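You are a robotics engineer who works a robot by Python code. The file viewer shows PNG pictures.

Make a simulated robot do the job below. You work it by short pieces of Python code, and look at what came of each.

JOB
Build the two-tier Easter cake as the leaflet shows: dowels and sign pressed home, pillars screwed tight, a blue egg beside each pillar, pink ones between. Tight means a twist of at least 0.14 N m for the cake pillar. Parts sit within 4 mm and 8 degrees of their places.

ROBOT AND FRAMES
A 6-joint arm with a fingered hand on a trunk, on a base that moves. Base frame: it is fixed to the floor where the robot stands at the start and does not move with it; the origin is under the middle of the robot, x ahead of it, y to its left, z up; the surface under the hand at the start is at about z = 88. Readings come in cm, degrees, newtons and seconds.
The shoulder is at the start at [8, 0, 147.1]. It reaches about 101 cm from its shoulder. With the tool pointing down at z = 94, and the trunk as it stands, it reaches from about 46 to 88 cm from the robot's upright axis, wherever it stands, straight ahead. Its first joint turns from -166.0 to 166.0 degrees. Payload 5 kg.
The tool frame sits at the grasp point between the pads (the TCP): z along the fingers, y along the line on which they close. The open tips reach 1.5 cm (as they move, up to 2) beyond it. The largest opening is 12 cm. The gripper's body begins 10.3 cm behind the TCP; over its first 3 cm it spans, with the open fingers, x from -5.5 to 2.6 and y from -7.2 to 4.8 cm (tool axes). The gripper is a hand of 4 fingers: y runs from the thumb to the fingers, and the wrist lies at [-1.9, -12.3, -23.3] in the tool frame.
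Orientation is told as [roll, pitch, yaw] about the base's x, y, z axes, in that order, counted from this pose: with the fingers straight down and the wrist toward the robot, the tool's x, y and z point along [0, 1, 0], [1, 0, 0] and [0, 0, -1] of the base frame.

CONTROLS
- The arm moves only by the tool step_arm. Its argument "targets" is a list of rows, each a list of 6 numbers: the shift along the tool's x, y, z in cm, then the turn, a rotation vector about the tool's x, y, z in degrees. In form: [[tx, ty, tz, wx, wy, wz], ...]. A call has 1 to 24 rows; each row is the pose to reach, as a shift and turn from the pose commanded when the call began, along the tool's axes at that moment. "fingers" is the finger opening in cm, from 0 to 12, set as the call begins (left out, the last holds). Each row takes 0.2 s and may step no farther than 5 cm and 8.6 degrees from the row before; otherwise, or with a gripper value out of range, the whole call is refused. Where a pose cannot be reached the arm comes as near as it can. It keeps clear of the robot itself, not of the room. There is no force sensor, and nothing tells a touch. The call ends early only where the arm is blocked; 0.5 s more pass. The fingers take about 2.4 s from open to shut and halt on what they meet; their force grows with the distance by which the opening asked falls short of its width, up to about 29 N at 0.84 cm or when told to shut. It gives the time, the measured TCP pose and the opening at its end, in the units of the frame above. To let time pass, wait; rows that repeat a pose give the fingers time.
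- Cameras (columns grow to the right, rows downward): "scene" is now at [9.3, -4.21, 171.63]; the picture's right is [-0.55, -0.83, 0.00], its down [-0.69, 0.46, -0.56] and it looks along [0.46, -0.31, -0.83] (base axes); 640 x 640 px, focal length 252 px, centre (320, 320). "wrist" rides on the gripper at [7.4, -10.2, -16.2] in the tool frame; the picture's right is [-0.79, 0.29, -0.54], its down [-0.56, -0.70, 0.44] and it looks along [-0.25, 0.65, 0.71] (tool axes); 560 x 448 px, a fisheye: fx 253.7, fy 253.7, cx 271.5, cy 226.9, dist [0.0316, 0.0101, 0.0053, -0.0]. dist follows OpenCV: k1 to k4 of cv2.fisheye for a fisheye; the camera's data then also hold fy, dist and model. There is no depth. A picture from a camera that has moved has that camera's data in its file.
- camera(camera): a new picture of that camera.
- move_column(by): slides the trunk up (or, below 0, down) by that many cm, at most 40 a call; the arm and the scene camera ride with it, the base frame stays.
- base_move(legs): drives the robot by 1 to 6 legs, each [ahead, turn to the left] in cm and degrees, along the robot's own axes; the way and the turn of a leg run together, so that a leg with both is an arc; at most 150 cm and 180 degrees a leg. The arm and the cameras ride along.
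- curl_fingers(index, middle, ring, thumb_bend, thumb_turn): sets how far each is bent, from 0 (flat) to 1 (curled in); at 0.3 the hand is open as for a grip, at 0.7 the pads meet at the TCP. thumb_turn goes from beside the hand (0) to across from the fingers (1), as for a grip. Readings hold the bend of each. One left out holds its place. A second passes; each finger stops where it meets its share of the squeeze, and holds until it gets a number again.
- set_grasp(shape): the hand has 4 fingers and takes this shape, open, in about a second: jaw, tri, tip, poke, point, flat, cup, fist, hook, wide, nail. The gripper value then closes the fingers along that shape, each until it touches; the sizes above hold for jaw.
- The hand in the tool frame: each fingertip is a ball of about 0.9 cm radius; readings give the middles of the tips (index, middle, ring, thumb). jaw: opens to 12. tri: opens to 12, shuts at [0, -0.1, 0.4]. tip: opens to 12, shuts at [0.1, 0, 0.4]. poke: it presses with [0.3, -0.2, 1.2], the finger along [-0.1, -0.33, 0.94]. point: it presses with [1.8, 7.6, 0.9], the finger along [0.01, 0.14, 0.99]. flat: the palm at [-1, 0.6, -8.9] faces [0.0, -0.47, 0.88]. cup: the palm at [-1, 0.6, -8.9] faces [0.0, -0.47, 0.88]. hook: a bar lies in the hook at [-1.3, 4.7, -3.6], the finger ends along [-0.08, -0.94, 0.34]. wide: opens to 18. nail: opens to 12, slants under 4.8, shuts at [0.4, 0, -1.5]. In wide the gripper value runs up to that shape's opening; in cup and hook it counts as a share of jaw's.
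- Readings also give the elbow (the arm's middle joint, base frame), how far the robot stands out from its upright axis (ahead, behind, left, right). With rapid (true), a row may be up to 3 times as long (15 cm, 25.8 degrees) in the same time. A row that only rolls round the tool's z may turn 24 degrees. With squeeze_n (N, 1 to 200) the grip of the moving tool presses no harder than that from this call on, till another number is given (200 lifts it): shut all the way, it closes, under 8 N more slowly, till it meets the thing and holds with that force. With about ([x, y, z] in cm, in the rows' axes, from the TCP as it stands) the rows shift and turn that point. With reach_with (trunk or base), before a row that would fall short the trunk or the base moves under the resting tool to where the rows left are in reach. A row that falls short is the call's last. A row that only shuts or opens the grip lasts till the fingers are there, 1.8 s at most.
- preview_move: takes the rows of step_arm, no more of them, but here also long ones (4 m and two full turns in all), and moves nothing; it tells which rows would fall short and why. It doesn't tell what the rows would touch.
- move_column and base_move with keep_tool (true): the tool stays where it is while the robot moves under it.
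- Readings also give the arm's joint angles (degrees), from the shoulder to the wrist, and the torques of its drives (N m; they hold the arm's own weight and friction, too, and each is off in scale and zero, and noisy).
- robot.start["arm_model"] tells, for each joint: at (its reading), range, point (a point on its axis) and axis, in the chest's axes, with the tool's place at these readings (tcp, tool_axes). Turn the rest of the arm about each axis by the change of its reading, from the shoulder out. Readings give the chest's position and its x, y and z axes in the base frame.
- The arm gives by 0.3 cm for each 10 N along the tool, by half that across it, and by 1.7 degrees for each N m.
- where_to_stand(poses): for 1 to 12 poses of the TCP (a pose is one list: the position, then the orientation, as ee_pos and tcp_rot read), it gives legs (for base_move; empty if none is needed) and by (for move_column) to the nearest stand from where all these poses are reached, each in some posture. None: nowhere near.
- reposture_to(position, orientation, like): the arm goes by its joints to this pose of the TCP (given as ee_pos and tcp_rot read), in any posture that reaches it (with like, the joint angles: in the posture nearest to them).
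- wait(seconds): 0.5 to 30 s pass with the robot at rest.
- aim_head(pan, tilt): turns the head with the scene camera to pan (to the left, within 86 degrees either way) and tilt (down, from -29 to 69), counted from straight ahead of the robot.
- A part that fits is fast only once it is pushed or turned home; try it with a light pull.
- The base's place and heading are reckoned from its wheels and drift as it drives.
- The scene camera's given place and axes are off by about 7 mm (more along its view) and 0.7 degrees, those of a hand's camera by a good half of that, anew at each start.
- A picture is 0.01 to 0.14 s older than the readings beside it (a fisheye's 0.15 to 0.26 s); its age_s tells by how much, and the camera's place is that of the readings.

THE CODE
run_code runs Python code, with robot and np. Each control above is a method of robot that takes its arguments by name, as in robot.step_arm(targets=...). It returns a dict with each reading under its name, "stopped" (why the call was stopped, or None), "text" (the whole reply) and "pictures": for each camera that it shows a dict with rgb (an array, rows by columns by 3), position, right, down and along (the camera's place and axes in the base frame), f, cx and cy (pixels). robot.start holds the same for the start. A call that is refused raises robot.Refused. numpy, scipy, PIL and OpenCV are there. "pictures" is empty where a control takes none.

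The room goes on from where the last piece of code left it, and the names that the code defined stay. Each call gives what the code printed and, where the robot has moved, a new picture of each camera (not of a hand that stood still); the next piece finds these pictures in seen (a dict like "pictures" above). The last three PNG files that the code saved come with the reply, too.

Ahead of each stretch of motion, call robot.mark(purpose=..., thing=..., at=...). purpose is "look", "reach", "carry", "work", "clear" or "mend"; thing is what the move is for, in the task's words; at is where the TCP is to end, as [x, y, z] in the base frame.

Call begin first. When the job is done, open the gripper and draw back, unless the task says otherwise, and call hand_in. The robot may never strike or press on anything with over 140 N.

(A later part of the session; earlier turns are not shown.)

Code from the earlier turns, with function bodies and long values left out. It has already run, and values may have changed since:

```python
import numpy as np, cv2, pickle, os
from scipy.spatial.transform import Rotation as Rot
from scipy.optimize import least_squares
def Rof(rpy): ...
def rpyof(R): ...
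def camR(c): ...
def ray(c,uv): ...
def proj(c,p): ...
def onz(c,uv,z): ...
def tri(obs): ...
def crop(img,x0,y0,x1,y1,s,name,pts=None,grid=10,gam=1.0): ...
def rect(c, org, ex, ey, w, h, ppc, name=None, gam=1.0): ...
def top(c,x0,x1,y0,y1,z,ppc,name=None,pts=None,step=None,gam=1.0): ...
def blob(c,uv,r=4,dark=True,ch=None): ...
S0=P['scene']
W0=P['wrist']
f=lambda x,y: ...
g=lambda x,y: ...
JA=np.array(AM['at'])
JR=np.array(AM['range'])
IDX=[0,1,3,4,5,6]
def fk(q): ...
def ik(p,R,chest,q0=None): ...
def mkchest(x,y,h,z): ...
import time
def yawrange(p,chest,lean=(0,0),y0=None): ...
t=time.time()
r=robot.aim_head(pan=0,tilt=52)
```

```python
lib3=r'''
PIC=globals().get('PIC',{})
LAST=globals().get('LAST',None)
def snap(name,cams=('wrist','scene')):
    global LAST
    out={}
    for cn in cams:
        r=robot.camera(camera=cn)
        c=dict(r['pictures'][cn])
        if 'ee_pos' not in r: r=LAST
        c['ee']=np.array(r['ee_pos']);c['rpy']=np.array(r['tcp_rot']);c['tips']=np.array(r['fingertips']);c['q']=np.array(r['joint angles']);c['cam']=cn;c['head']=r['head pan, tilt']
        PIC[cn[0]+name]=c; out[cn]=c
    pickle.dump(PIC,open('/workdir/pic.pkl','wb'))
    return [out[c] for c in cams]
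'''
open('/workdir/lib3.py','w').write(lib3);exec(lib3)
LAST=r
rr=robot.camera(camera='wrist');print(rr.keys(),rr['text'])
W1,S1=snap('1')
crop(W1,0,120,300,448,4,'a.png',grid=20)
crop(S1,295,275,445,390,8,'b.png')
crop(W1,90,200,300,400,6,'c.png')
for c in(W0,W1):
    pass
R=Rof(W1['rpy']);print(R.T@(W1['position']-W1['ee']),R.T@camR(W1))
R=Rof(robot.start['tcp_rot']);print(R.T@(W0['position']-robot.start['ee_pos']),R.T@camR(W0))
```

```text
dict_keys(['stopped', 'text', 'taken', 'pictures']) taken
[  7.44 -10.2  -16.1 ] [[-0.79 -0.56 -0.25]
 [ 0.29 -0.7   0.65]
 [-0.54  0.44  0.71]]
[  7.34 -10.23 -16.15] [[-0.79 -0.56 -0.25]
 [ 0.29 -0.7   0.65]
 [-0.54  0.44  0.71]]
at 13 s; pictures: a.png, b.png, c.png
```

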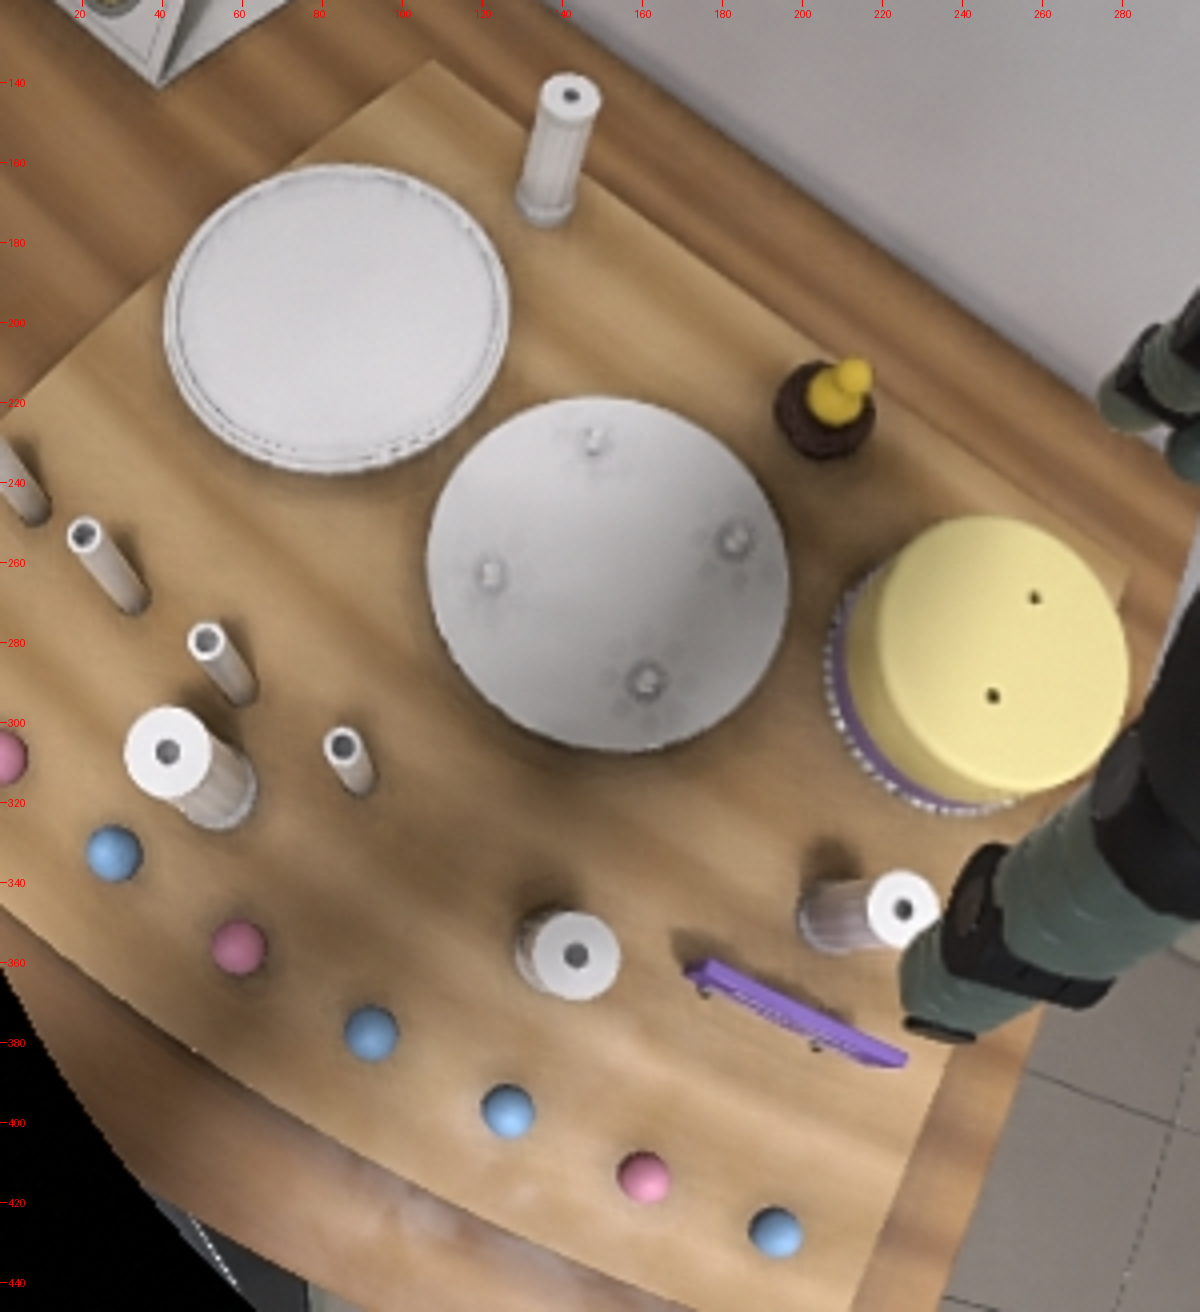

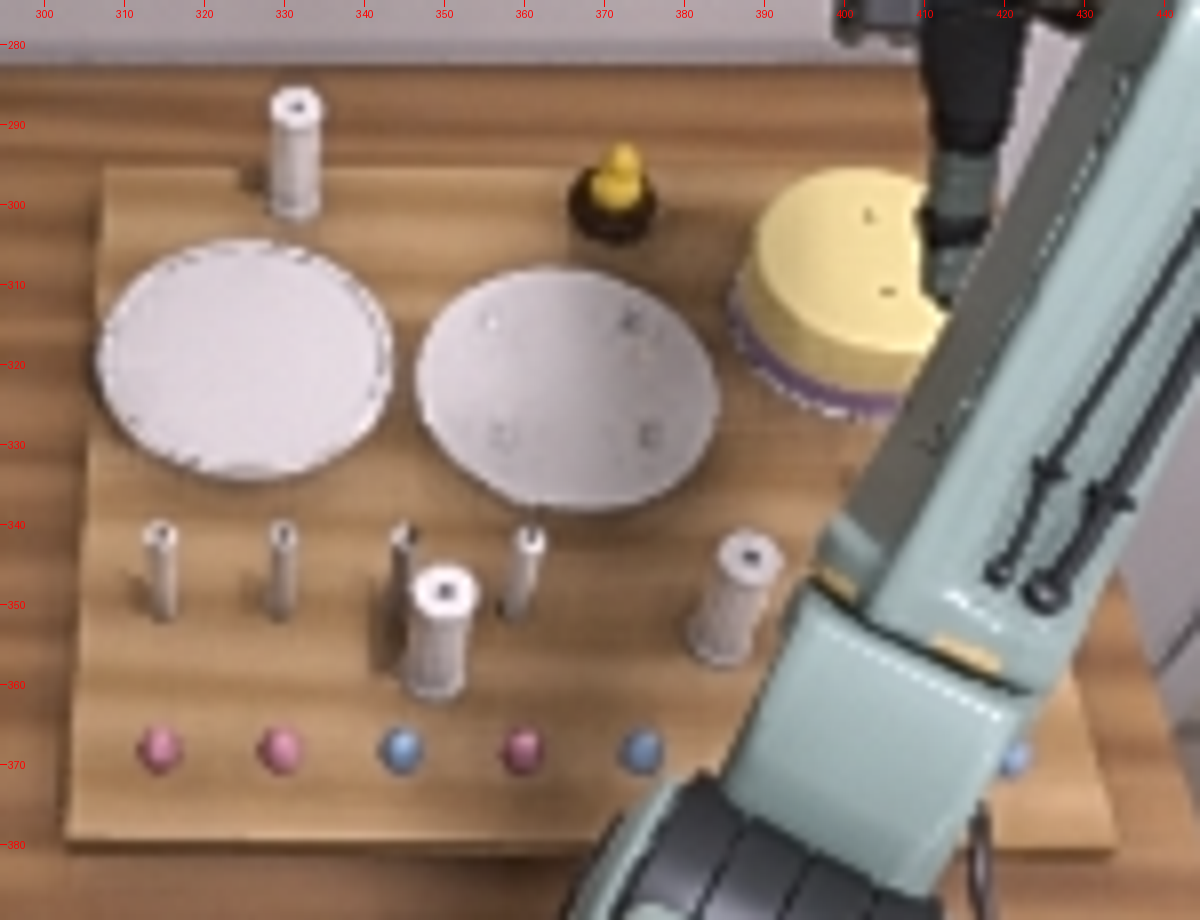

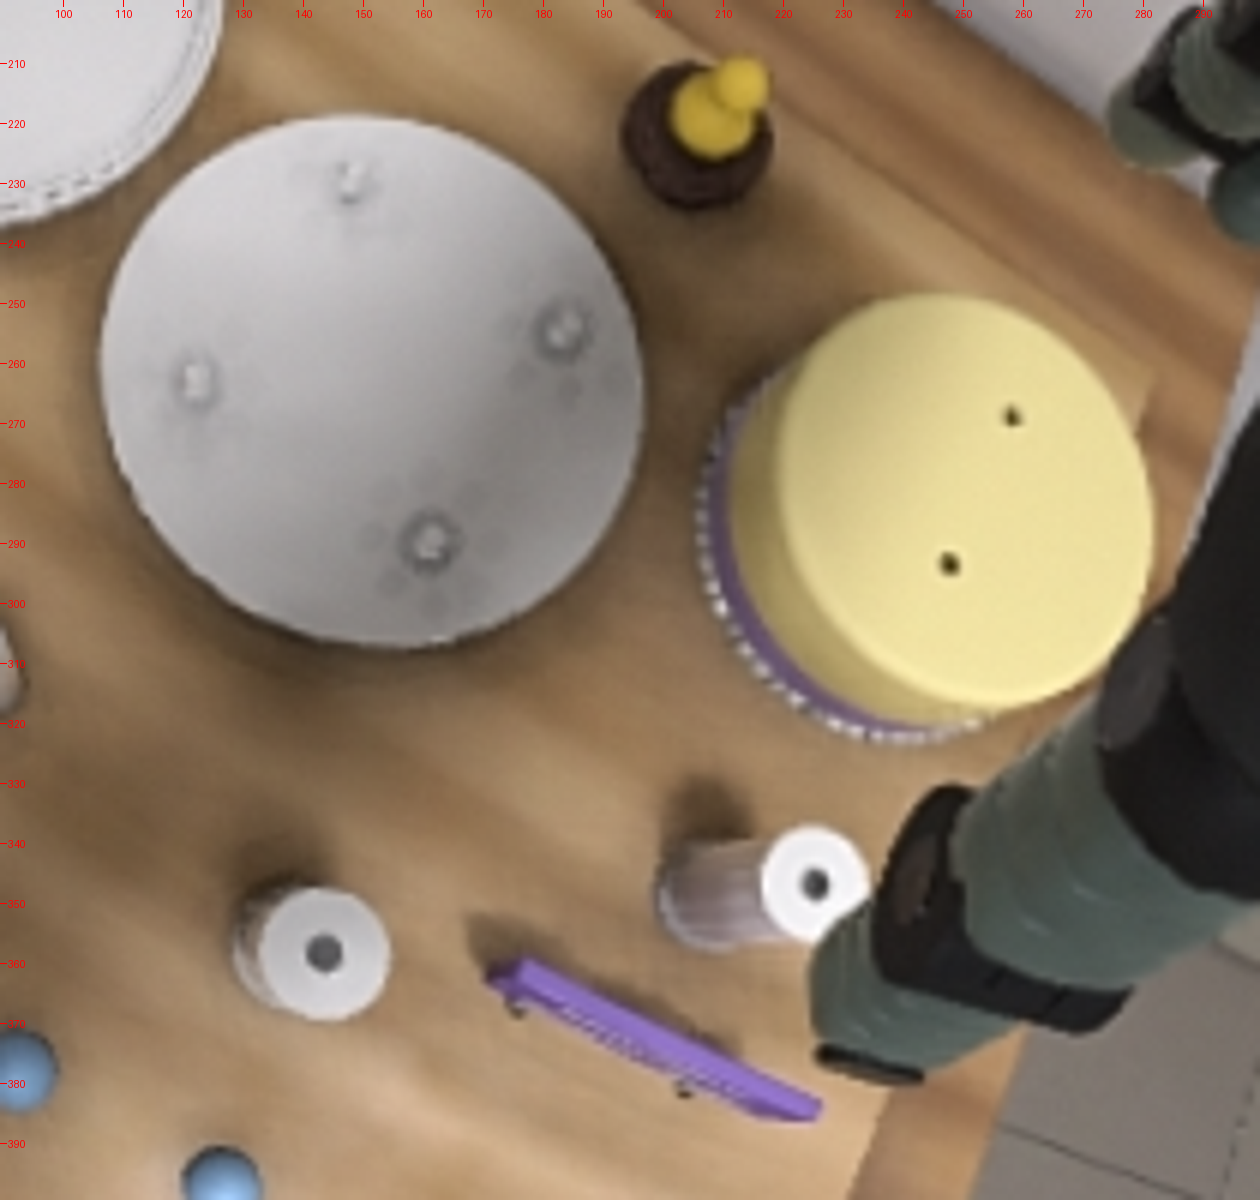

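```python
fs=lambda x,y:(295+x/8-.5,275+y/8-.5)
fw=lambda x,y:(0+x/4-.5,120+y/4-.5)
pairs={'d1':(fs(284,534),fw(84,535)),'d2':(fs(406,535),fw(206,640)),'d3':(fs(531,538),fw(343,746)),
'pA':(fs(445,591),fw(168,751)),'pB':(fs(751,556),fw(576,956)),'pD':(fs(297,106),fw(571,95)),
'h0':(fs(869,215),fw(1035,598)),'h1':(fs(888,291),fw(993,696)),'head':(fs(624,158),fw(854,376)),
'e2':(fs(402,749),fw(113,853)),'e3':(fs(523,749),fw(239,948)),'e4':(fs(642,749),fw(371,1033)),'tc':(fs(104,167),fw(433,60))}
for k,(a,b) in pairs.items(): print(k,tri([(S1,a),(W1,b)]))
lib4=r'''
from scipy.spatial.transform import Slerp
CMD=globals().get('CMD',None)
def sync():
    global CMD
    CMD=(np.array(LAST['ee_pos'],float),Rof(LAST['tcp_rot']))
def meas(): return np.array(LAST['ee_pos'],float),Rof(LAST['tcp_rot'])
def chest(): return (np.array(LAST['chest position']),np.array(LAST['chest axes']).T)
def brief(r):
    print('t',r['clock'],'pos',r['ee_pos'],'rot',r['tcp_rot'],'w',r['gripper_width'],'q',r['joint angles'],'stop',r['stopped'])
def asR(R):
    if np.isscalar(R): return Rof([0,0,R])
    R=np.array(R,float)
    return Rof(R) if R.ndim==1 else R
def plan(wps,v=4.0,w=7.5,blend=4.0,start=None,acc=1.6):
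    st=CMD if start is None else start
    Ps=[st[0]]+[np.array(a[0],float) for a in wps]; Rs=[st[1]]+[asR(a[1]) for a in wps]
    vs=[a[2] if len(a)>2 else v for a in wps]
    n=len(wps); sl=Slerp(np.arange(n+1),Rot.from_matrix(np.array(Rs)))
    Ps=np.array(Ps); L=np.linalg.norm(np.diff(Ps,axis=0),axis=1)
    U=np.linspace(0,n,200*n+1)
    X=np.stack([np.interp(U,np.arange(n+1),Ps[:,i]) for i in range(3)],1)
    for k in range(1,n):
        b=min(blend,L[k-1]*.5,L[k]*.5)
        if b<1e-3: continue
        u0=k-b/L[k-1];u1=k+b/L[k]; m=(U>=u0)&(U<=u1)
        t=np.where(U[m]<k,.5*(U[m]-u0)/(k-u0),.5+.5*(U[m]-k)/(u1-k))[:,None]
        A=Ps[k]+(Ps[k-1]-Ps[k])*b/L[k-1];B=Ps[k]+(Ps[k+1]-Ps[k])*b/L[k]
        X[m]=(1-t)**2*A+2*t*(1-t)*Ps[k]+t**2*B
    RR=sl(U)
    dl=np.linalg.norm(np.diff(X,axis=0),axis=1); da=np.degrees((RR[1:]*RR[:-1].inv()).magnitude())
    ds=np.maximum(dl,da*v/w)+1e-9
    vm=np.array(vs)[np.minimum(U.astype(int),n-1)].astype(float); vm[0]=min(vm[0],.5);vm[-1]=min(vm[-1],.3)
    for i in range(1,len(U)): vm[i]=min(vm[i],np.sqrt(vm[i-1]**2+2*acc*ds[i-1]))
    for i in range(len(U)-2,-1,-1): vm[i]=min(vm[i],np.sqrt(vm[i+1]**2+2*acc*ds[i]))
    T=np.r_[0,np.cumsum(ds/(.5*(vm[1:]+vm[:-1])))]
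    N=max(1,int(np.ceil(T[-1]-1e-6))); ts=np.linspace(0,T[-1],N+1)[1:]
    u=np.clip(np.interp(ts,T,U),0,n)
    return [(np.array([np.interp(t,T,X[:,i]) for i in range(3)]),sl(uu).as_matrix()) for t,uu in zip(ts,u)]
def rows_of(poses,base):
    p0,Rb=base
    return [[float(x) for x in np.r_[Rb.T@(p-p0),np.degrees(Rot.from_matrix(Rb.T@R).as_rotvec())]] for p,R in poses]
def run(poses,quiet=False,**kw):
    global CMD,LAST
    nch=int(np.ceil(len(poses)/24)); sz=int(np.ceil(len(poses)/nch))
    for i in range(0,len(poses),sz):
        ch=poses[i:i+sz]
        r=robot.step_arm(targets=rows_of(ch,CMD),**kw); LAST=r; kw.pop('fingers',None)
        CMD=(ch[-1][0].copy(),ch[-1][1].copy())
        if r['stopped'] or np.linalg.norm(np.array(r['ee_pos'])-CMD[0])>1.0:
            print('!!',r['text']); sync(); raise RuntimeError('stopped')
    if not quiet: brief(r)
    return r
def go(wps,v=4.0,w=7.5,blend=4.0,hold=0,**kw):
    ps=plan(wps,v,w,blend); ps+= [ps[-1]]*hold
    return run(ps,**kw)
def grip(wd,n=1,**kw):
    return run([CMD]*n,fingers=wd,**kw)
def check(wps,start=None,q0=None,**kw):
    ps=plan(wps,start=start,**kw); q=np.array(LAST['joint angles']) if q0 is None else q0; worst=0;mj=0;mar=999
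    for p,R in ps:
        q2,e,pts=ik(p,R,chest(),q); worst=max(worst,e); mj=max(mj,np.abs(q2-q).max()); q=q2
        mar=min(mar,np.minimum(q-JR[:,0],JR[:,1]-q)[IDX].min())
    print('rows',len(ps),'ik err %.2f'%worst,'max joint step %.0f'%mj,'margin %.0f'%mar,'q',np.round(q)); return q
'''
open('/workdir/lib4.py','w').write(lib4);exec(lib4)
sync();print(CMD)
```

```text
d1 (array([ 54.2 , -46.84,  98.34]), [array([0.9, 1. ]), array([-0.5, -3.9])])
d2 (array([ 53.41, -52.08,  98.6 ]), [array([0.9, 0.8]), array([-0.9, -3.6])])
d3 (array([ 52.55, -57.32,  98.89]), [array([0.8, 0.5]), array([-1.1, -2.6])])
pA (array([ 50.  , -53.01,  99.43]), [array([0.9, 0.6]), array([-1.1, -3.1])])
pB (array([ 49.71, -65.77, 100.5 ]), [array([0.4, 0.1]), array([-0.8, -0.9])])
pD (array([ 79.16, -51.04,  98.77]), [array([0.3, 1.9]), array([ 1.9, -4.2])])
h0 (array([ 63.72, -74.18, 105.37]), [array([0.1, 0. ]), array([-0.1, -0.1])])
h1 (array([ 61.16, -74.74, 103.04]), [array([-0.2,  0. ]), array([0.4, 0.3])])
head (array([ 73.45, -66.95,  99.01]), [array([1.1, 1.6]), array([ 0.1, -4.9])])
e2 (array([ 46.31, -50.96,  92.87]), [array([0.7, 0.5]), array([-0.9, -2.1])])
e3 (array([ 45.57, -56.11,  93.17]), [array([0.7, 0.3]), array([-1. , -1.8])])
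e4 (array([ 44.89, -61.09,  93.42]), [array([0.5, 0.2]), array([-0.8, -1.1])])
tc (array([ 83.46, -41.24,  91.15]), [array([0.4, 1.6]), array([ 1.4, -3.3])])
(array([ 58.12, -71.51, 114.52]), array([[ 0.12,  0.99,  0.  ],
       [ 0.99, -0.12,  0.  ],
       [ 0.  ,  0.  , -1.  ]]))
at 13 s; pictures: none, as the robot has not moved
```

```python
robot.mark(purpose="reach",thing="first dowel",at=[54.7,-41.3,96])
LAST=robot.set_grasp(shape='tri');print(LAST['text'])
check([([55,-41.5,109],-30)])
go([([55,-41.5,109],-30)],fingers=3.5)
print(LAST['text'])
W2,S2=snap('2')
```

```text
clock: 14.1
ee_pos: [58.12, -71.5, 114.53]
tcp_rot: [0.0, 0.0, -7.1]
gripper_width: 11.85
shape: tri
bend: [0.31, 0.3, 0.92, 0.3, 0.97]
fingertips: [[1.01, 6.76, 0.37], [-1.1, 6.97, 0.53], [-3.32, -0.92, -5.99], [0.05, -7.06, 0.15]]
joint angles: [33.1, 36.7, 0.0, 97.8, 19.6, -101.5, -23.4]
joint torques: [-0.58, 23.04, -2.89, 8.41, 0.67, 0.88, -0.07]
elbow: [25.08, -54.24, 116.75]
trunk travel left (down, up): [-75.0, 9.0]
robot x, y, heading: [-3.75, -35.62, -7.3]
stands out: [75.1, 29.6, 33.8, 34.8]
chest position: [-3.81, -35.86, 147.17]
chest axes: [[0.9925, -0.1226, 0.0], [0.1226, 0.9925, 0.0001], [0.0, -0.0001, 1.0]]
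head pan, tilt: [0.0, 52.0]
rows 10 ik err 0.00 max joint step 6 margin 9 q [  -7.   15.    0.  125.  -18. -106.   19.]
t 16.6 pos [54.89, -41.59, 108.92] rot [-0.2, -0.1, -30.0] w 3.58 q [-6.8, 14.9, 0.0, 124.9, -18.3, -105.7, 19.3] stop None
clock: 16.6
ee_pos: [54.89, -41.59, 108.92]
tcp_rot: [-0.2, -0.1, -30.0]
gripper_width: 3.58
shape: tri
bend: [0.58, 0.59, 0.95, 0.58, 1.0]
fingertips: [[1.11, 2.67, 0.48], [-1.12, 2.76, 0.44], [-3.31, -0.81, -6.49], [-0.03, -2.83, 0.33]]
joint angles: [-6.8, 14.9, 0.0, 124.9, -18.3, -105.7, 19.3]
joint torques: [-0.36, 15.33, -2.18, 8.76, -0.33, 1.05, -0.14]
elbow: [18.17, -36.9, 108.63]
joints allow a turn about the tool's z of: [30.0, -80.0]
trunk travel left (down, up): [-75.0, 9.0]
robot x, y, heading: [-3.75, -35.62, -7.3]
stands out: [65.6, 29.6, 33.8, 33.8]
chest position: [-3.77, -35.84, 147.17]
chest axes: [[0.9924, -0.1227, -0.0003], [0.1227, 0.9924, -0.0001], [0.0003, 0.0, 1.0]]
head pan, tilt: [0.0, 52.0]
at 17 s; pictures: scene, wrist
```

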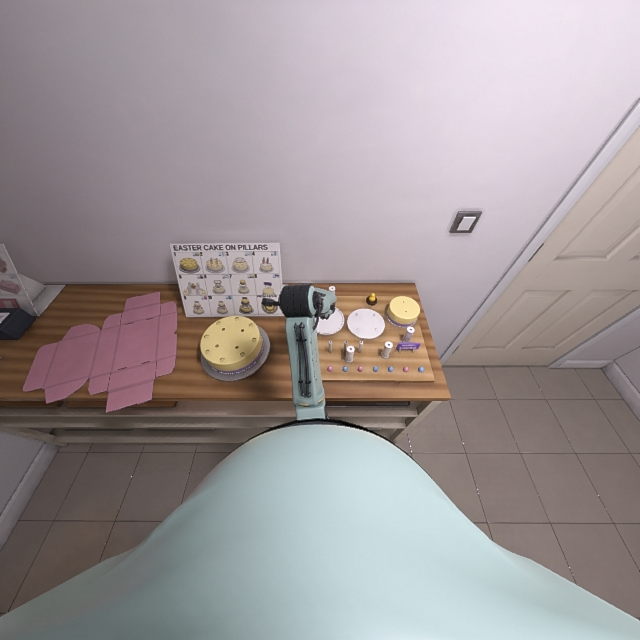

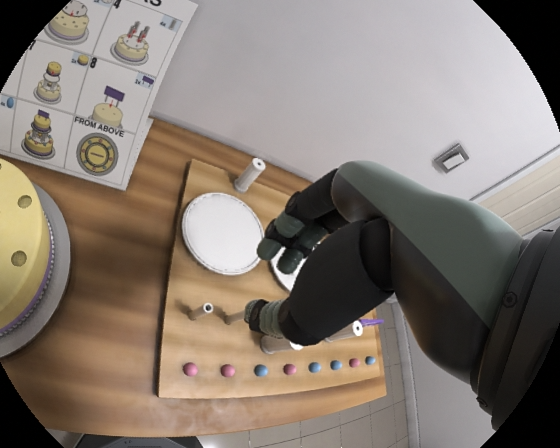

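```python
crop(W2,150,270,400,410,5,'a.png')
crop(W2,90,140,330,300,5,'b.png',pts=proj(W2,W2['ee']+W2['tips']@Rof(W2['rpy']).T))
crop(S2,310,275,445,390,9,'c.png')
```

```text
at 17 s; pictures: a.png, b.png, c.png
```

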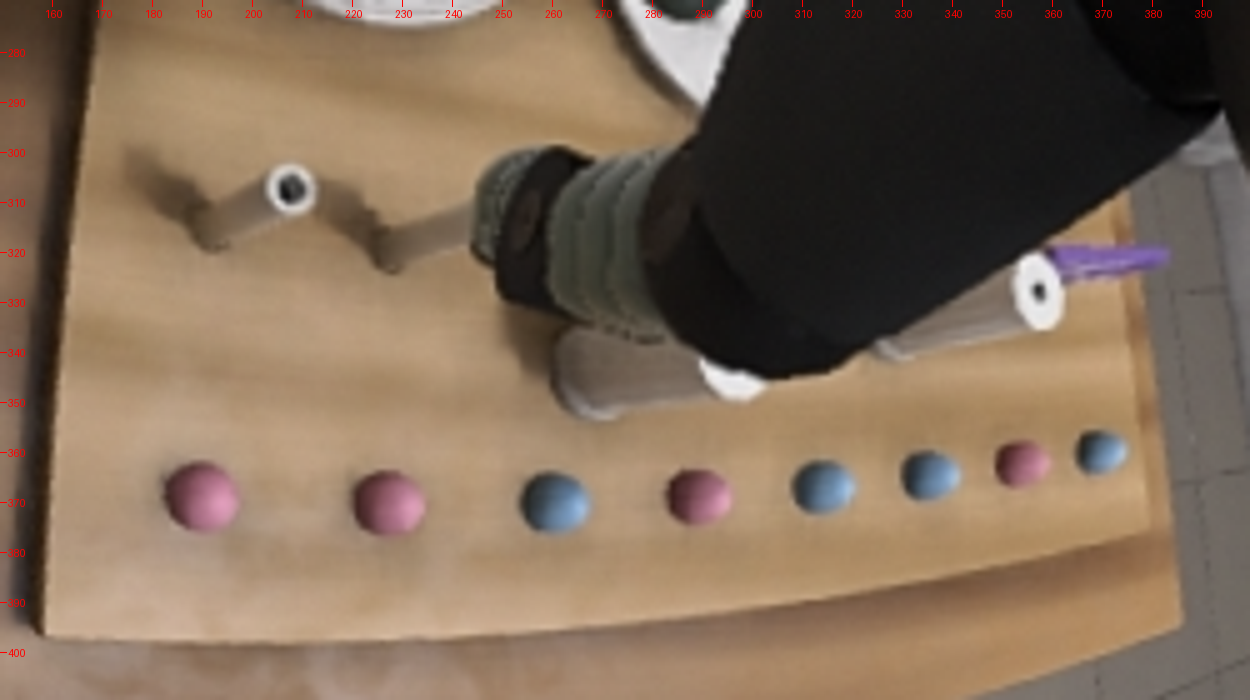

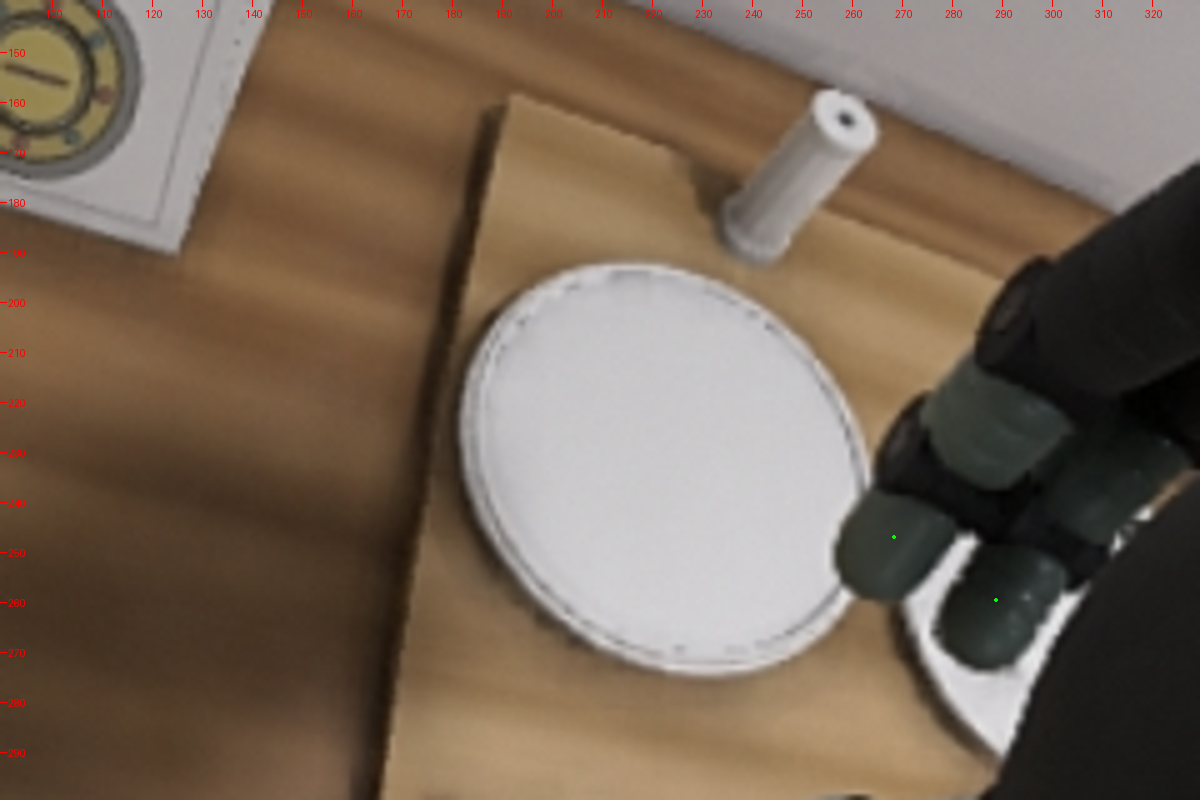

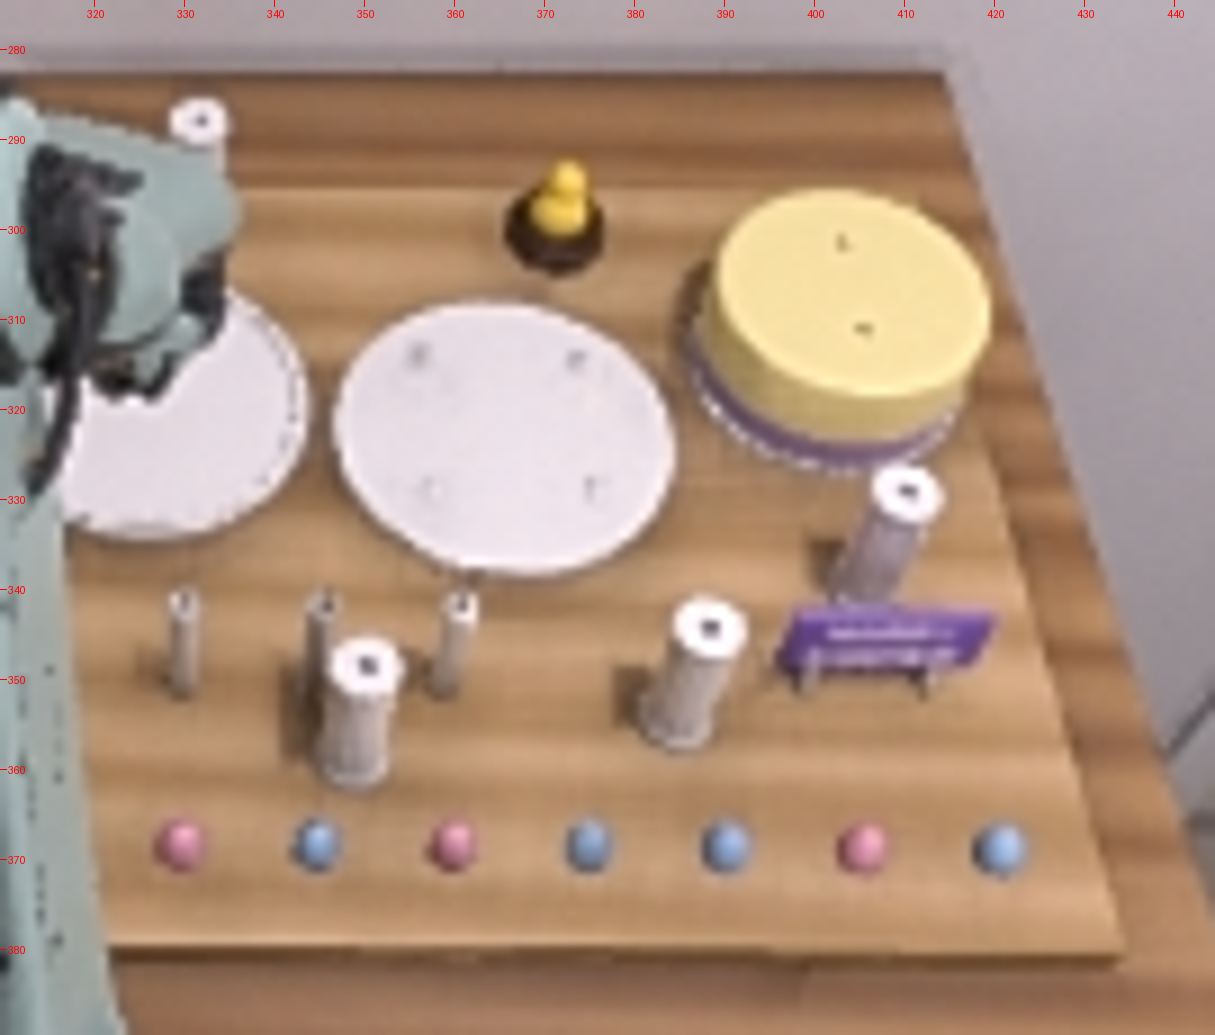

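```python
lib5=r'''
from scipy.ndimage import map_coordinates, gaussian_filter
CAL=globals().get('CAL',{'wrist':np.zeros(6),'scene':np.zeros(6)})
OBS=globals().get('OBS',[])   # (pic, name, uv, sigma)
PT=globals().get('PT',{})
DP=globals().get('DP',{})
def corr(c,cal=None,dp=None):
    cal=CAL[c['cam']] if cal is None else cal
    R=camR(c); p=c['position']+R@cal[:3]; R=R@Rot.from_rotvec(np.radians(cal[3:])).as_matrix()
    if dp is not None:
        p=p+dp[:3]; R=Rot.from_rotvec(np.radians(dp[3:])).as_matrix()@R
    d=dict(c); d.update(position=p,right=R[:,0],down=R[:,1],along=R[:,2]); return d
def C(k): return corr(PIC[k],dp=DP.get(k))
def edges(c,uv0,uv1,n=25,sign=0,ch=None):
    # strongest edge between the pixel pairs
    img=c['rgb'].astype(float)
    t=np.linspace(0,1,n); X=uv0[:,None,:]+(uv1-uv0)[:,None,:]*t[None,:,None]
    if ch is None and sign==0:
        pr=np.stack([map_coordinates(img[...,i],[X[...,1],X[...,0]],order=3,mode='nearest') for i in range(3)],-1)
        g=np.linalg.norm(np.gradient(pr,axis=1),axis=-1)
    else:
        gi=img.mean(2) if ch is None else img@np.array(ch,float)
        pr=map_coordinates(gi,[X[...,1],X[...,0]],order=3,mode='nearest'); g=np.gradient(pr,axis=1); g=np.abs(g) if sign==0 else g*sign
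    i=np.clip(g.argmax(1),1,n-2); a=np.arange(len(i))
    den=g[a,i-1]-2*g[a,i]+g[a,i+1]; off=np.clip(.5*(g[a,i-1]-g[a,i+1])/np.where(np.abs(den)<1e-9,-1e-9,den),-.5,.5)
    tt=(i+off)/(n-1); L=np.linalg.norm(uv1-uv0,axis=1)
    st=g[a,i]*(n-1)/np.maximum(L,1e-6); st[(g.argmax(1)==0)|(g.argmax(1)==n-1)]=0
    return uv0+(uv1-uv0)*tt[:,None],st
def fitcirc(c,ctr,r,band=0.25,sign=0,ang=(0,360),fixr=False,ch=None,n=60,it=3,minst=4):
    ctr=np.array(ctr,float)
    a=np.radians(np.linspace(ang[0],ang[1],n,endpoint=False)); D=np.stack([np.cos(a),np.sin(a),0*a],1)
    for k in range(it):
        e,st=edges(c,proj(c,ctr+D*(r-band)),proj(c,ctr+D*(r+band)),sign=sign,ch=ch)
        m=st>max(minst,0.2*np.median(st)); Q=onz(c,e[m],ctr[2])[:,:2]
        f=lambda x:np.linalg.norm(Q-x[:2],axis=1)-(r if fixr else x[2])
        s=least_squares(f,np.r_[ctr[:2],r],loss='cauchy',f_scale=0.04)
        ctr[:2]=s.x[:2]; r=r if fixr else s.x[2]
    return dict(c=ctr,r=r,uv=proj(c,ctr),e=e[m],mad=np.median(np.abs(s.fun)),n=m.sum())
def fitsph(c,ctr,r,band=0.3,ang=(0,360),fixr=False,sign=0,ch=None,n=48,it=3):
    d0=np.array(ctr,float)-c['position']; L=np.linalg.norm(d0); d0/=L; R=camR(c); al=np.arcsin(r/L); b=band/L
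    a=np.radians(np.linspace(ang[0],ang[1],n,endpoint=False))
    for k in range(it):
        e1=R[:,0]-d0*(R[:,0]@d0);e1/=np.linalg.norm(e1);e2=np.cross(d0,e1)
        D=np.cos(a)[:,None]*e1+np.sin(a)[:,None]*e2
        pp=lambda t:proj(c,c['position']+10*(np.cos(t)*d0+np.sin(t)*D))
        e,st=edges(c,pp(al-b),pp(al+b),sign=sign,ch=ch); m=st>max(3,.2*np.median(st)); Q=ray(c,e[m])
        def dd(x): v=d0+x[0]*e1+x[1]*e2; return v/np.linalg.norm(v)
        s=least_squares(lambda x:(np.arccos(np.clip(Q@dd(x),-1,1))-(al if fixr else x[2]))*L,[0,0,al],loss='cauchy',f_scale=0.04)
        d0=dd(s.x); al=al if fixr else s.x[2]
    return dict(c=c['position']+d0*L,r=np.sin(al)*L,uv=proj(c,c['position']+d0*L),e=e[m],mad=np.median(np.abs(s.fun)),n=m.sum())
GROUPS=globals().get('GROUPS',[])
TIPOBS=globals().get('TIPOBS',[])
def addobs(k,name,uv,sig=0.3):
    OBS[:]=[o for o in OBS if not(o[0]==k and o[1]==name)]; OBS.append((k,name,np.array(uv,float),sig))
def BA(verbose=True,sp=0.04,sr=0.05):
    names=sorted({o[1] for o in OBS}); pics=sorted({o[0] for o in OBS}|{o[0] for o in TIPOBS})
    for n in names:
        if n not in PT: PT[n]=tri([(C(o[0]),o[2]) for o in OBS if o[1]==n])[0]
    ni={n:i for i,n in enumerate(names)}
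    by={k:(np.array([ni[o[1]] for o in OBS if o[0]==k],int),np.array([o[2] for o in OBS if o[0]==k]),np.array([o[3] for o in OBS if o[0]==k])) for k in pics}
    X0=np.array([PT[n] for n in names])
    x0=np.r_[CAL['wrist'],CAL['scene'],np.concatenate([DP.get(k,np.zeros(6)) for k in pics]),X0.ravel()]
    def unp(x): return {'wrist':x[:6],'scene':x[6:12]},x[12:12+6*len(pics)].reshape(-1,6),x[12+6*len(pics):].reshape(-1,3)
    def res(x):
        cal,dp,X=unp(x); out=[]
        for j,k in enumerate(pics):
            i,uv,sg=by[k]
            if len(i)==0: continue
            c=corr(PIC[k],cal[PIC[k]['cam']],dp[j]); e=(proj(c,X[i])-uv)/sg[:,None]
            out.append((e/(1+(e**2).sum(1,keepdims=True)/6)**.25).ravel())
        for k,p,uv,sg in TIPOBS: out.append((proj(corr(PIC[k],cal['wrist']),p)-uv)/sg)
        out+= [cal['wrist']/np.array([.3,.3,.4,.35,.35,.35]),cal['scene']/np.array([.6,.6,1,.6,.6,.6]),(dp/np.array([sp]*3+[sr]*3)).ravel(),((X-X0)/30).ravel()]
        for g in GROUPS:
            z=X[[ni[n] for n in g if n in ni],2]
            if len(z)>1: out.append((z-z.mean())/0.02)
        return np.concatenate(out)
    s=least_squares(res,x0,method='lm'); cal,dp,X=unp(s.x)
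    CAL.update({k:v.copy() for k,v in cal.items()})
    for j,k in enumerate(pics): DP[k]=dp[j].copy()
    sd=np.sqrt(np.diag(np.linalg.inv(s.jac.T@s.jac))); cs,_,Xs=unp(sd)
    for n in names: PT[n]=X[ni[n]].copy()
    print('chi2',round(2*s.cost,1),'dof',len(s.fun)-len(x0)-3*len(names)); print('wrist',CAL['wrist'],'+-',cs['wrist']); print('scene',CAL['scene'],'+-',cs['scene'])
    if verbose:
        for n in names:
            print(n,PT[n],'+-',Xs[ni[n]],' '.join('%s:%.1f'%(o[0],np.linalg.norm(proj(C(o[0]),PT[n])-o[2])) for o in OBS if o[1]==n))
        for k,p,uv,sg in TIPOBS: print('tip',k,proj(corr(PIC[k]),p)-uv)
'''
open('/workdir/lib5.py','w').write(lib5);exec(lib5)
g2=lambda x,y:(150+x/5-.5,270+y/5-.5); h2=lambda x,y:(90+x/5-.5,140+y/5-.5); s2=lambda x,y:(310+x/9-.5,275+y/9-.5)
raw={'w1':{'d1':fw(84,535),'d2':fw(206,640),'d3':fw(343,746),'pA':fw(168,751),'pB':fw(576,956),'pD':fw(571,95),'pC':fw(904,909),'e2':fw(113,853),'e3':fw(239,948),'e4':fw(371,1033),'e5':fw(508,1111),'e6':fw(644,1177),'e7':fw(776,1232),'h0':fw(1035,598),'h1':fw(993,696),'head':fw(854,376)},
'w2':{'d0':g2(291,189),'pB':g2(1039,291),'pD':h2(846,119),'e0':g2(202,497),'e1':g2(389,503),'e2':g2(556,503),'e3':g2(699,497),'e4':g2(824,487),'e5':g2(930,476),'e6':g2(1022,464),'e7':g2(1100,452)},
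's1':{'d0':fs(160,534),'d1':fs(284,534),'d2':fs(406,535),'d3':fs(531,538),'pA':fs(445,591),'pB':fs(751,556),'pD':fs(297,106),'e0':fs(160,749),'e1':fs(282,749),'e2':fs(402,749),'e3':fs(523,749),'e4':fs(642,749)},
's2':{'pA':s2(366,665),'pB':s2(710,627),'pC':s2(908,491),'pD':s2(200,120),'e1':s2(181,846),'e2':s2(317,846),'e3':s2(453,846),'e4':s2(589,846),'e5':s2(726,847),'e6':s2(863,848),'e7':s2(1001,849),'h0':s2(842,242),'h1':s2(864,328),'head':s2(568,178)}}
zs={'d':96.5,'p':98,'e':90.5,'h':96}
ED={}
for k,d in raw.items():
    c=PIC[k];ED[k]=[]
    for n,uv in d.items():
        p=onz(c,uv,zs[n[0]]);f=None
        if n[0]=='e': f=fitsph(c,p,1.0,band=.45 if k[0]=='w' else .6)
        elif n[0]=='d' and k[0]=='w': f=fitcirc(c,p,.6,band=.2,sign=-1)
        elif n[0]=='p' and not(k=='w1' and n=='pC'): f=fitcirc(c,p,1.35,band=.3 if k[0]=='w' else .5,sign=-1)
        if f is not None:
            print(k,n,np.array(uv),f['uv'],'r %.2f mad %.3f n %d'%(f['r'],f['mad'],f['n'])); ED[k]+=list(f['e'])
            if np.linalg.norm(f['uv']-uv)<.8: uv=f['uv']
        addobs(k,n,uv,0.25 if f is not None and n[0]!='e' else .35)
addobs('w1','tc',fw(433,60),.5);addobs('w2','tc',h2(512,94),.5);addobs('s1','tc',fs(104,167),.5)
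addobs('w2','tc2',g2(45,634),.5);addobs('s1','tc2',fs(66,838),.5)
addobs('w2','tc3',g2(1149,532),.5);addobs('s2','tc3',s2(1122,954),.5)
GROUPS[:]=[['d0','d1','d2','d3'],['pA','pB','pC','pD'],['e%d'%i for i in range(8)],['h0','h1'],['tc','tc2','tc3']]
BA()
```

```text
w1 d1 [ 20.5  253.25] [ 20.56 253.36] r 0.59 mad 0.009 n 60
w1 d2 [ 51.  279.5] [ 51.11 279.79] r 0.59 mad 0.009 n 60
w1 d3 [ 85.25 306.  ] [ 85.21 306.19] r 0.59 mad 0.008 n 60
w1 pA [ 41.5  307.25] [ 41.51 307.46] r 1.30 mad 0.010 n 60
w1 pB [143.5 358.5] [143.67 358.48] r 1.30 mad 0.011 n 60
w1 pD [142.25 143.25] [142.26 143.62] r 1.31 mad 0.022 n 60
w1 e2 [ 27.75 332.75] [ 28.61 332.73] r 0.93 mad 0.032 n 48
w1 e3 [ 59.25 356.5 ] [ 59.16 356.63] r 0.84 mad 0.024 n 48
w1 e4 [ 92.25 377.75] [ 92.61 377.34] r 0.93 mad 0.049 n 48
w1 e5 [126.5  397.25] [126.4  396.94] r 0.93 mad 0.014 n 48
w1 e6 [160.5  413.75] [160.24 413.61] r 0.93 mad 0.018 n 48
w1 e7 [193.5 427.5] [193.32 427.42] r 0.96 mad 0.020 n 48
w2 d0 [207.7 307.3] [207.93 307.29] r 0.59 mad 0.008 n 60
w2 pB [357.3 327.7] [357.32 327.84] r 1.30 mad 0.025 n 60
w2 pD [258.7 163.3] [258.54 163.27] r 1.29 mad 0.018 n 58
w2 e0 [189.9 368.9] [189.69 368.9 ] r 0.95 mad 0.018 n 47
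w2 e1 [227.3 370.1] [227.02 370.23] r 0.96 mad 0.027 n 48
w2 e2 [260.7 370.1] [260.28 370.17] r 0.98 mad 0.021 n 48
w2 e3 [289.3 368.9] [288.9  368.84] r 0.96 mad 0.030 n 45
w2 e4 [314.3 366.9] [313.99 367.14] r 1.01 mad 0.028 n 48
w2 e5 [335.5 364.7] [334.8  364.63] r 0.96 mad 0.028 n 48
w2 e6 [353.9 362.3] [353.53 362.35] r 1.01 mad 0.026 n 48
w2 e7 [369.5 359.9] [369.21 360.07] r 1.00 mad 0.048 n 48
s1 pA [350.12 348.38] [350.19 348.55] r 1.37 mad 0.033 n 60
s1 pB [388.38 344.  ] [388.31 344.22] r 1.32 mad 0.023 n 60
s1 pD [331.62 287.75] [331.64 287.86] r 1.38 mad 0.058 n 60
s1 e0 [314.5  368.12] [314.75 368.08] r 0.54 mad 0.041 n 48
s1 e1 [329.75 368.12] [329.09 368.5 ] r 0.87 mad 0.044 n 45
s1 e2 [344.75 368.12] [344.71 368.98] r 0.88 mad 0.081 n 46
s1 e3 [359.88 368.12] [359.21 368.68] r 0.78 mad 0.072 n 45
s1 e4 [374.75 368.12] [375.6  368.66] r 0.77 mad 0.045 n 48
s2 pA [350.17 348.39] [350.24 348.64] r 1.37 mad 0.040 n 60
s2 pB [388.39 344.17] [388.44 344.26] r 1.36 mad 0.024 n 60
s2 pC [410.39 329.06] [410.35 329.25] r 1.40 mad 0.031 n 60
s2 pD [331.72 287.83] [331.69 287.89] r 1.38 mad 0.043 n 60
s2 e1 [329.61 368.5 ] [329.03 368.76] r 0.90 mad 0.065 n 44
s2 e2 [344.72 368.5 ] [344.87 369.02] r 0.89 mad 0.240 n 48
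s2 e3 [359.83 368.5 ] [359.78 368.9 ] r 0.93 mad 0.038 n 48
s2 e4 [374.94 368.5 ] [374.85 368.92] r 0.94 mad 0.031 n 48
s2 e5 [390.17 368.61] [390.01 368.94] r 0.95 mad 0.034 n 48
s2 e6 [405.39 368.72] [404.95 369.16] r 0.91 mad 0.125 n 47
s2 e7 [420.72 368.83] [420.21 369.18] r 0.94 mad 0.062 n 48
chi2 22.8 dof 75
wrist [ 0.04 -0.05  0.14 -0.06  0.17 -0.3 ] +- [0.25 0.26 0.33 0.18 0.14 0.16]
scene [-0.11  0.13 -0.56 -0.83  0.01  0.4 ] +- [0.42 0.41 0.53 0.23 0.23 0.21]
d0 [ 54.92 -40.99  96.15] +- [0.27 0.24 0.36] w2:0.0 s1:0.1
d1 [ 54.21 -46.46  96.15] +- [0.28 0.24 0.36] w1:0.0 s1:0.1
d2 [ 53.45 -51.91  96.15] +- [0.28 0.23 0.36] w1:0.0 s1:0.1
d3 [ 52.68 -57.37  96.15] +- [0.29 0.24 0.36] w1:0.0 s1:0.2
e0 [ 47.51 -39.93  90.01] +- [0.31 0.25 0.35] w2:0.1 s1:0.4
e1 [ 46.76 -45.24  90.01] +- [0.31 0.25 0.35] w2:0.3 s1:0.3 s2:0.4
e2 [ 46.   -50.66  90.01] +- [0.31 0.25 0.35] w1:0.2 w2:0.1 s1:0.4 s2:0.5
e3 [ 45.23 -56.05  90.01] +- [0.32 0.26 0.35] w1:0.3 w2:0.4 s1:0.5 s2:0.1
e4 [ 44.55 -61.4   90.01] +- [0.33 0.26 0.35] w1:0.2 w2:0.4 s1:0.4 s2:0.2
e5 [ 43.79 -66.72  90.01] +- [0.33 0.27 0.35] w1:0.1 w2:0.2 s2:0.1
e6 [ 43.02 -72.09  90.01] +- [0.34 0.28 0.35] w1:0.1 w2:0.2 s2:0.1
e7 [ 42.25 -77.5   90.01] +- [0.35 0.29 0.35] w1:0.0 w2:0.1 s2:0.2
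h0 [ 69.29 -78.58  96.07] +- [0.43 0.35 0.67] w1:0.0 s2:0.0
h1 [ 64.38 -77.89  96.07] +- [0.38 0.34 0.67] w1:0.0 s2:0.1
head [ 76.14 -68.1   94.38] +- [0.58 0.24 0.79] w1:0.1 s2:0.2
pA [ 49.87 -52.85  97.05] +- [0.29 0.24 0.35] w1:0.0 s1:0.1 s2:0.0
pB [ 49.83 -66.47  97.05] +- [0.3  0.25 0.35] w1:0.1 w2:0.1 s1:0.1 s2:0.1
pC [ 55.07 -76.29  97.05] +- [0.3  0.26 0.35] w1:0.0 s2:0.0
pD [ 79.56 -50.99  97.05] +- [0.22 0.19 0.35] w1:0.1 w2:0.0 s1:0.1 s2:0.2
tc [ 83.79 -41.05  89.47] +- [0.26 0.2  0.39] w1:0.1 w2:0.1 s1:0.2
tc2 [ 44.16 -35.52  89.47] +- [0.32 0.27 0.39] w2:0.1 s1:0.4
tc3 [ 37.71 -80.94  89.47] +- [0.38 0.36 0.39] w2:0.0 s2:0.1
at 17 s; pictures: none, as the robot has not moved
```

```python
def tipw(c): return c['ee']+c['tips']@Rof(c['rpy']).T
def circ_sph(c,p,r,n=40):
    d0=p-c['position'];L=np.linalg.norm(d0);d0/=L;e1=np.cross(d0,[0,0,1.]);e1/=np.linalg.norm(e1);e2=np.cross(d0,e1);a=np.linspace(0,2*np.pi,n,endpoint=False);t=np.arcsin(r/L)
    return proj(c,c['position']+10*(np.cos(t)*d0+np.sin(t)*(np.cos(a)[:,None]*e1+np.sin(a)[:,None]*e2)))
def circ3(p,r,n=40):
    a=np.linspace(0,2*np.pi,n,endpoint=False);return np.array(p)+r*np.stack([np.cos(a),np.sin(a),0*a],1)
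c=C('w2');T=tipw(c)
crop(c,235,225,315,335,10,'a.png',pts=np.concatenate([circ_sph(c,T[i],.9) for i in(0,1,3)]),gam=.6)
for i,an in((0,(40,200)),(1,(40,200)),(3,(150,270))):
    f=fitsph(c,T[i],.9,band=.35,ang=an);print(i,proj(c,T[i]),f['uv'],f['r'],f['mad'])
c=C('w1');T=tipw(c)
crop(c,215,195,335,395,6,'b.png',pts=np.concatenate([circ_sph(c,T[i],.9) for i in(0,1,2,3)]),gam=.6)
c=dict(W0,cam='wrist',ee=np.array(robot.start['ee_pos']),rpy=robot.start['tcp_rot'],tips=np.array(robot.start['fingertips']));c=corr(c);T=tipw(c)
crop(c,265,195,345,255,12,'c.png',pts=np.concatenate([circ_sph(c,T[i],.9) for i in(0,1,2,3)]),gam=.6)
```

```text
0 [266.99 247.35] [266.04 250.39] 0.8381580763991159 0.00689157554895983
1 [287.53 260.03] [286.64 263.88] 0.8837967589583307 0.013858269198606376
3 [258.06 309.86] [257.09 312.43] 0.9959274988590007 0.016489054144640834
at 17 s; pictures: a.png, b.png, c.png
```

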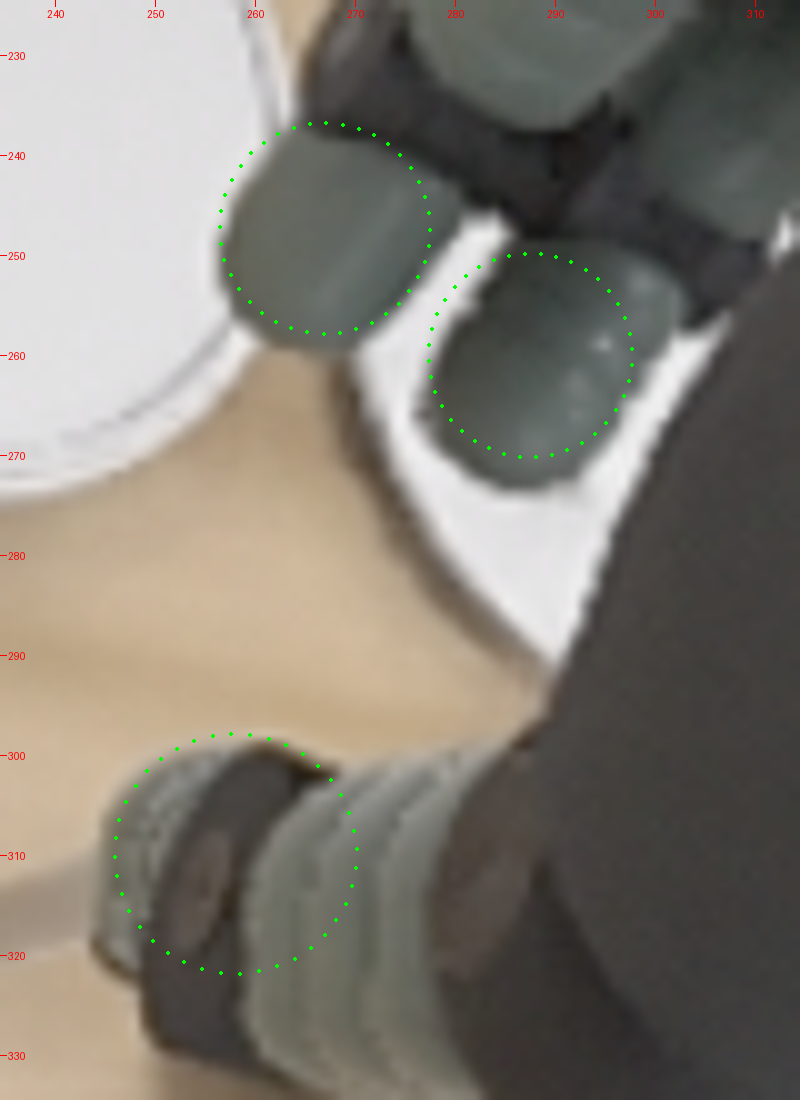

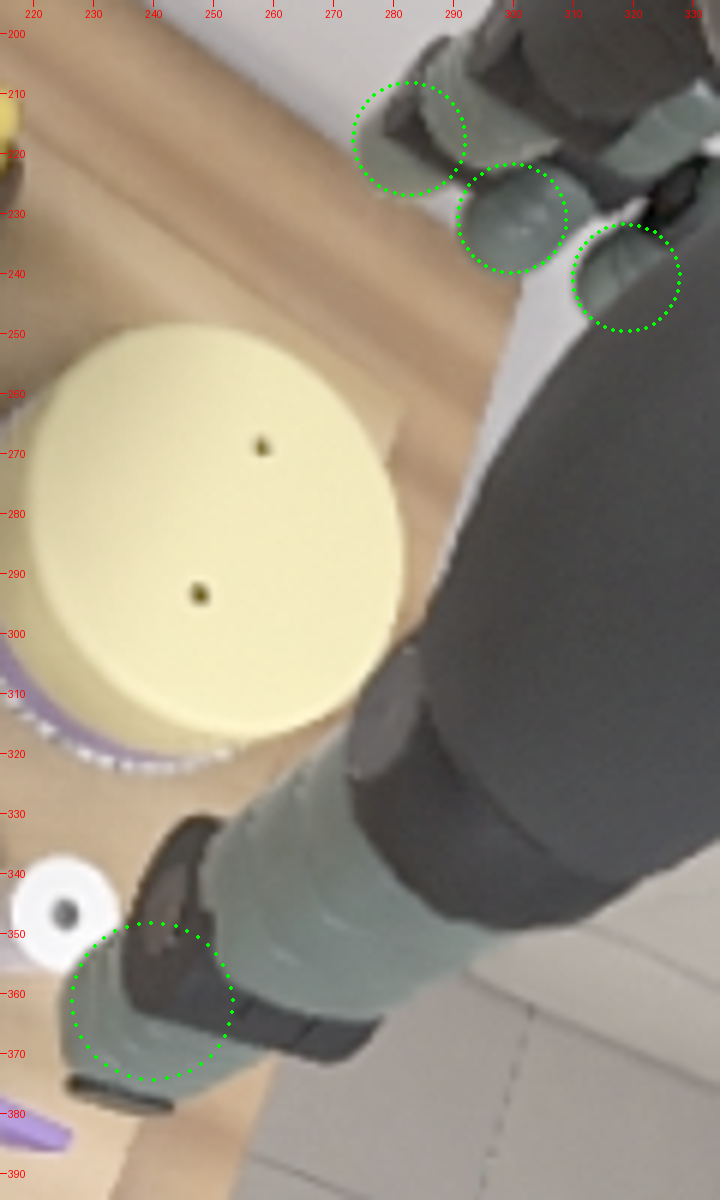

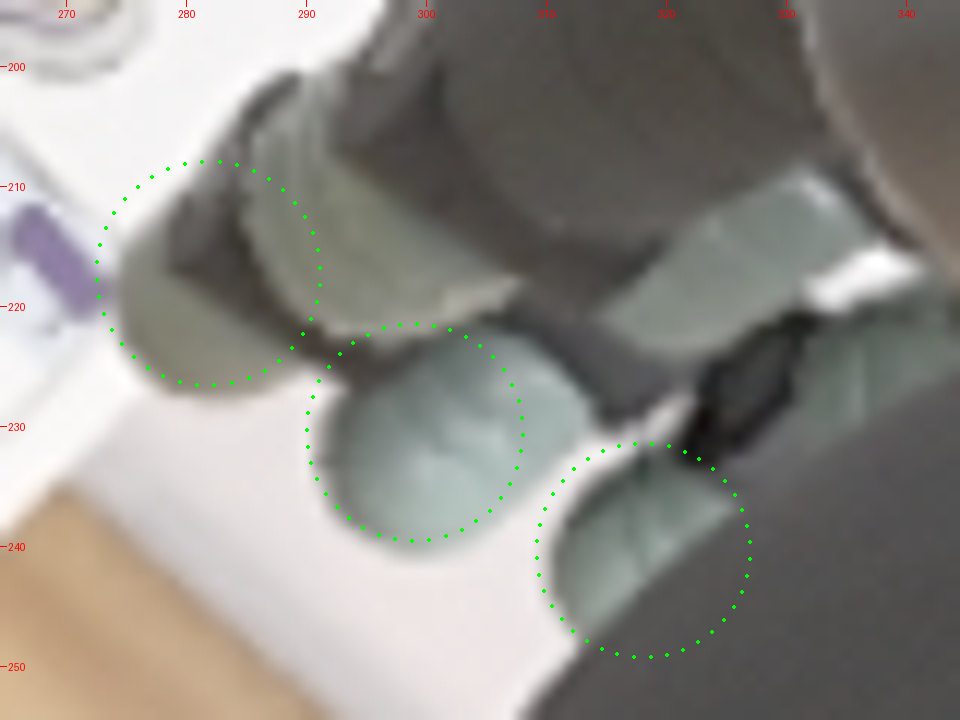

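```python
R=asR(-30)
p=PT['d0']-R@np.array([0,.25,0]); p[2]=95.6
go([(p,-30)],v=3)
W3,S3=snap('3')
c=C('w3');T=tipw(c)
crop(c,215,220,335,350,8,'a.png',pts=np.concatenate([circ_sph(c,T[i],.9) for i in(0,1,3)]+[proj(c,circ3(PT['d0'],.6))]),gam=.7)
for k in PIC:
    if k[0]=='w':
        c=PIC[k];R=Rof(c['rpy']);print(k,np.round(R.T@(c['position']-c['ee']),3),np.degrees(Rot.from_matrix(R.T@camR(c)).as_rotvec()))
```

```text
t 18.2 pos [54.41, -40.79, 95.47] rot [-0.1, -0.1, -30.0] w 3.58 q [-7.9, 4.0, 0.0, 113.0, -18.2, -84.3, 27.2] stop None
w1 [  7.44 -10.2  -16.1 ] [-34.87  47.98 140.42]
w2 [  7.34 -10.29 -15.98] [-34.81  48.18 140.58]
w3 [  7.46 -10.18 -16.02] [-34.88  48.1  140.42]
at 18 s; pictures: scene, wrist, a.png
```

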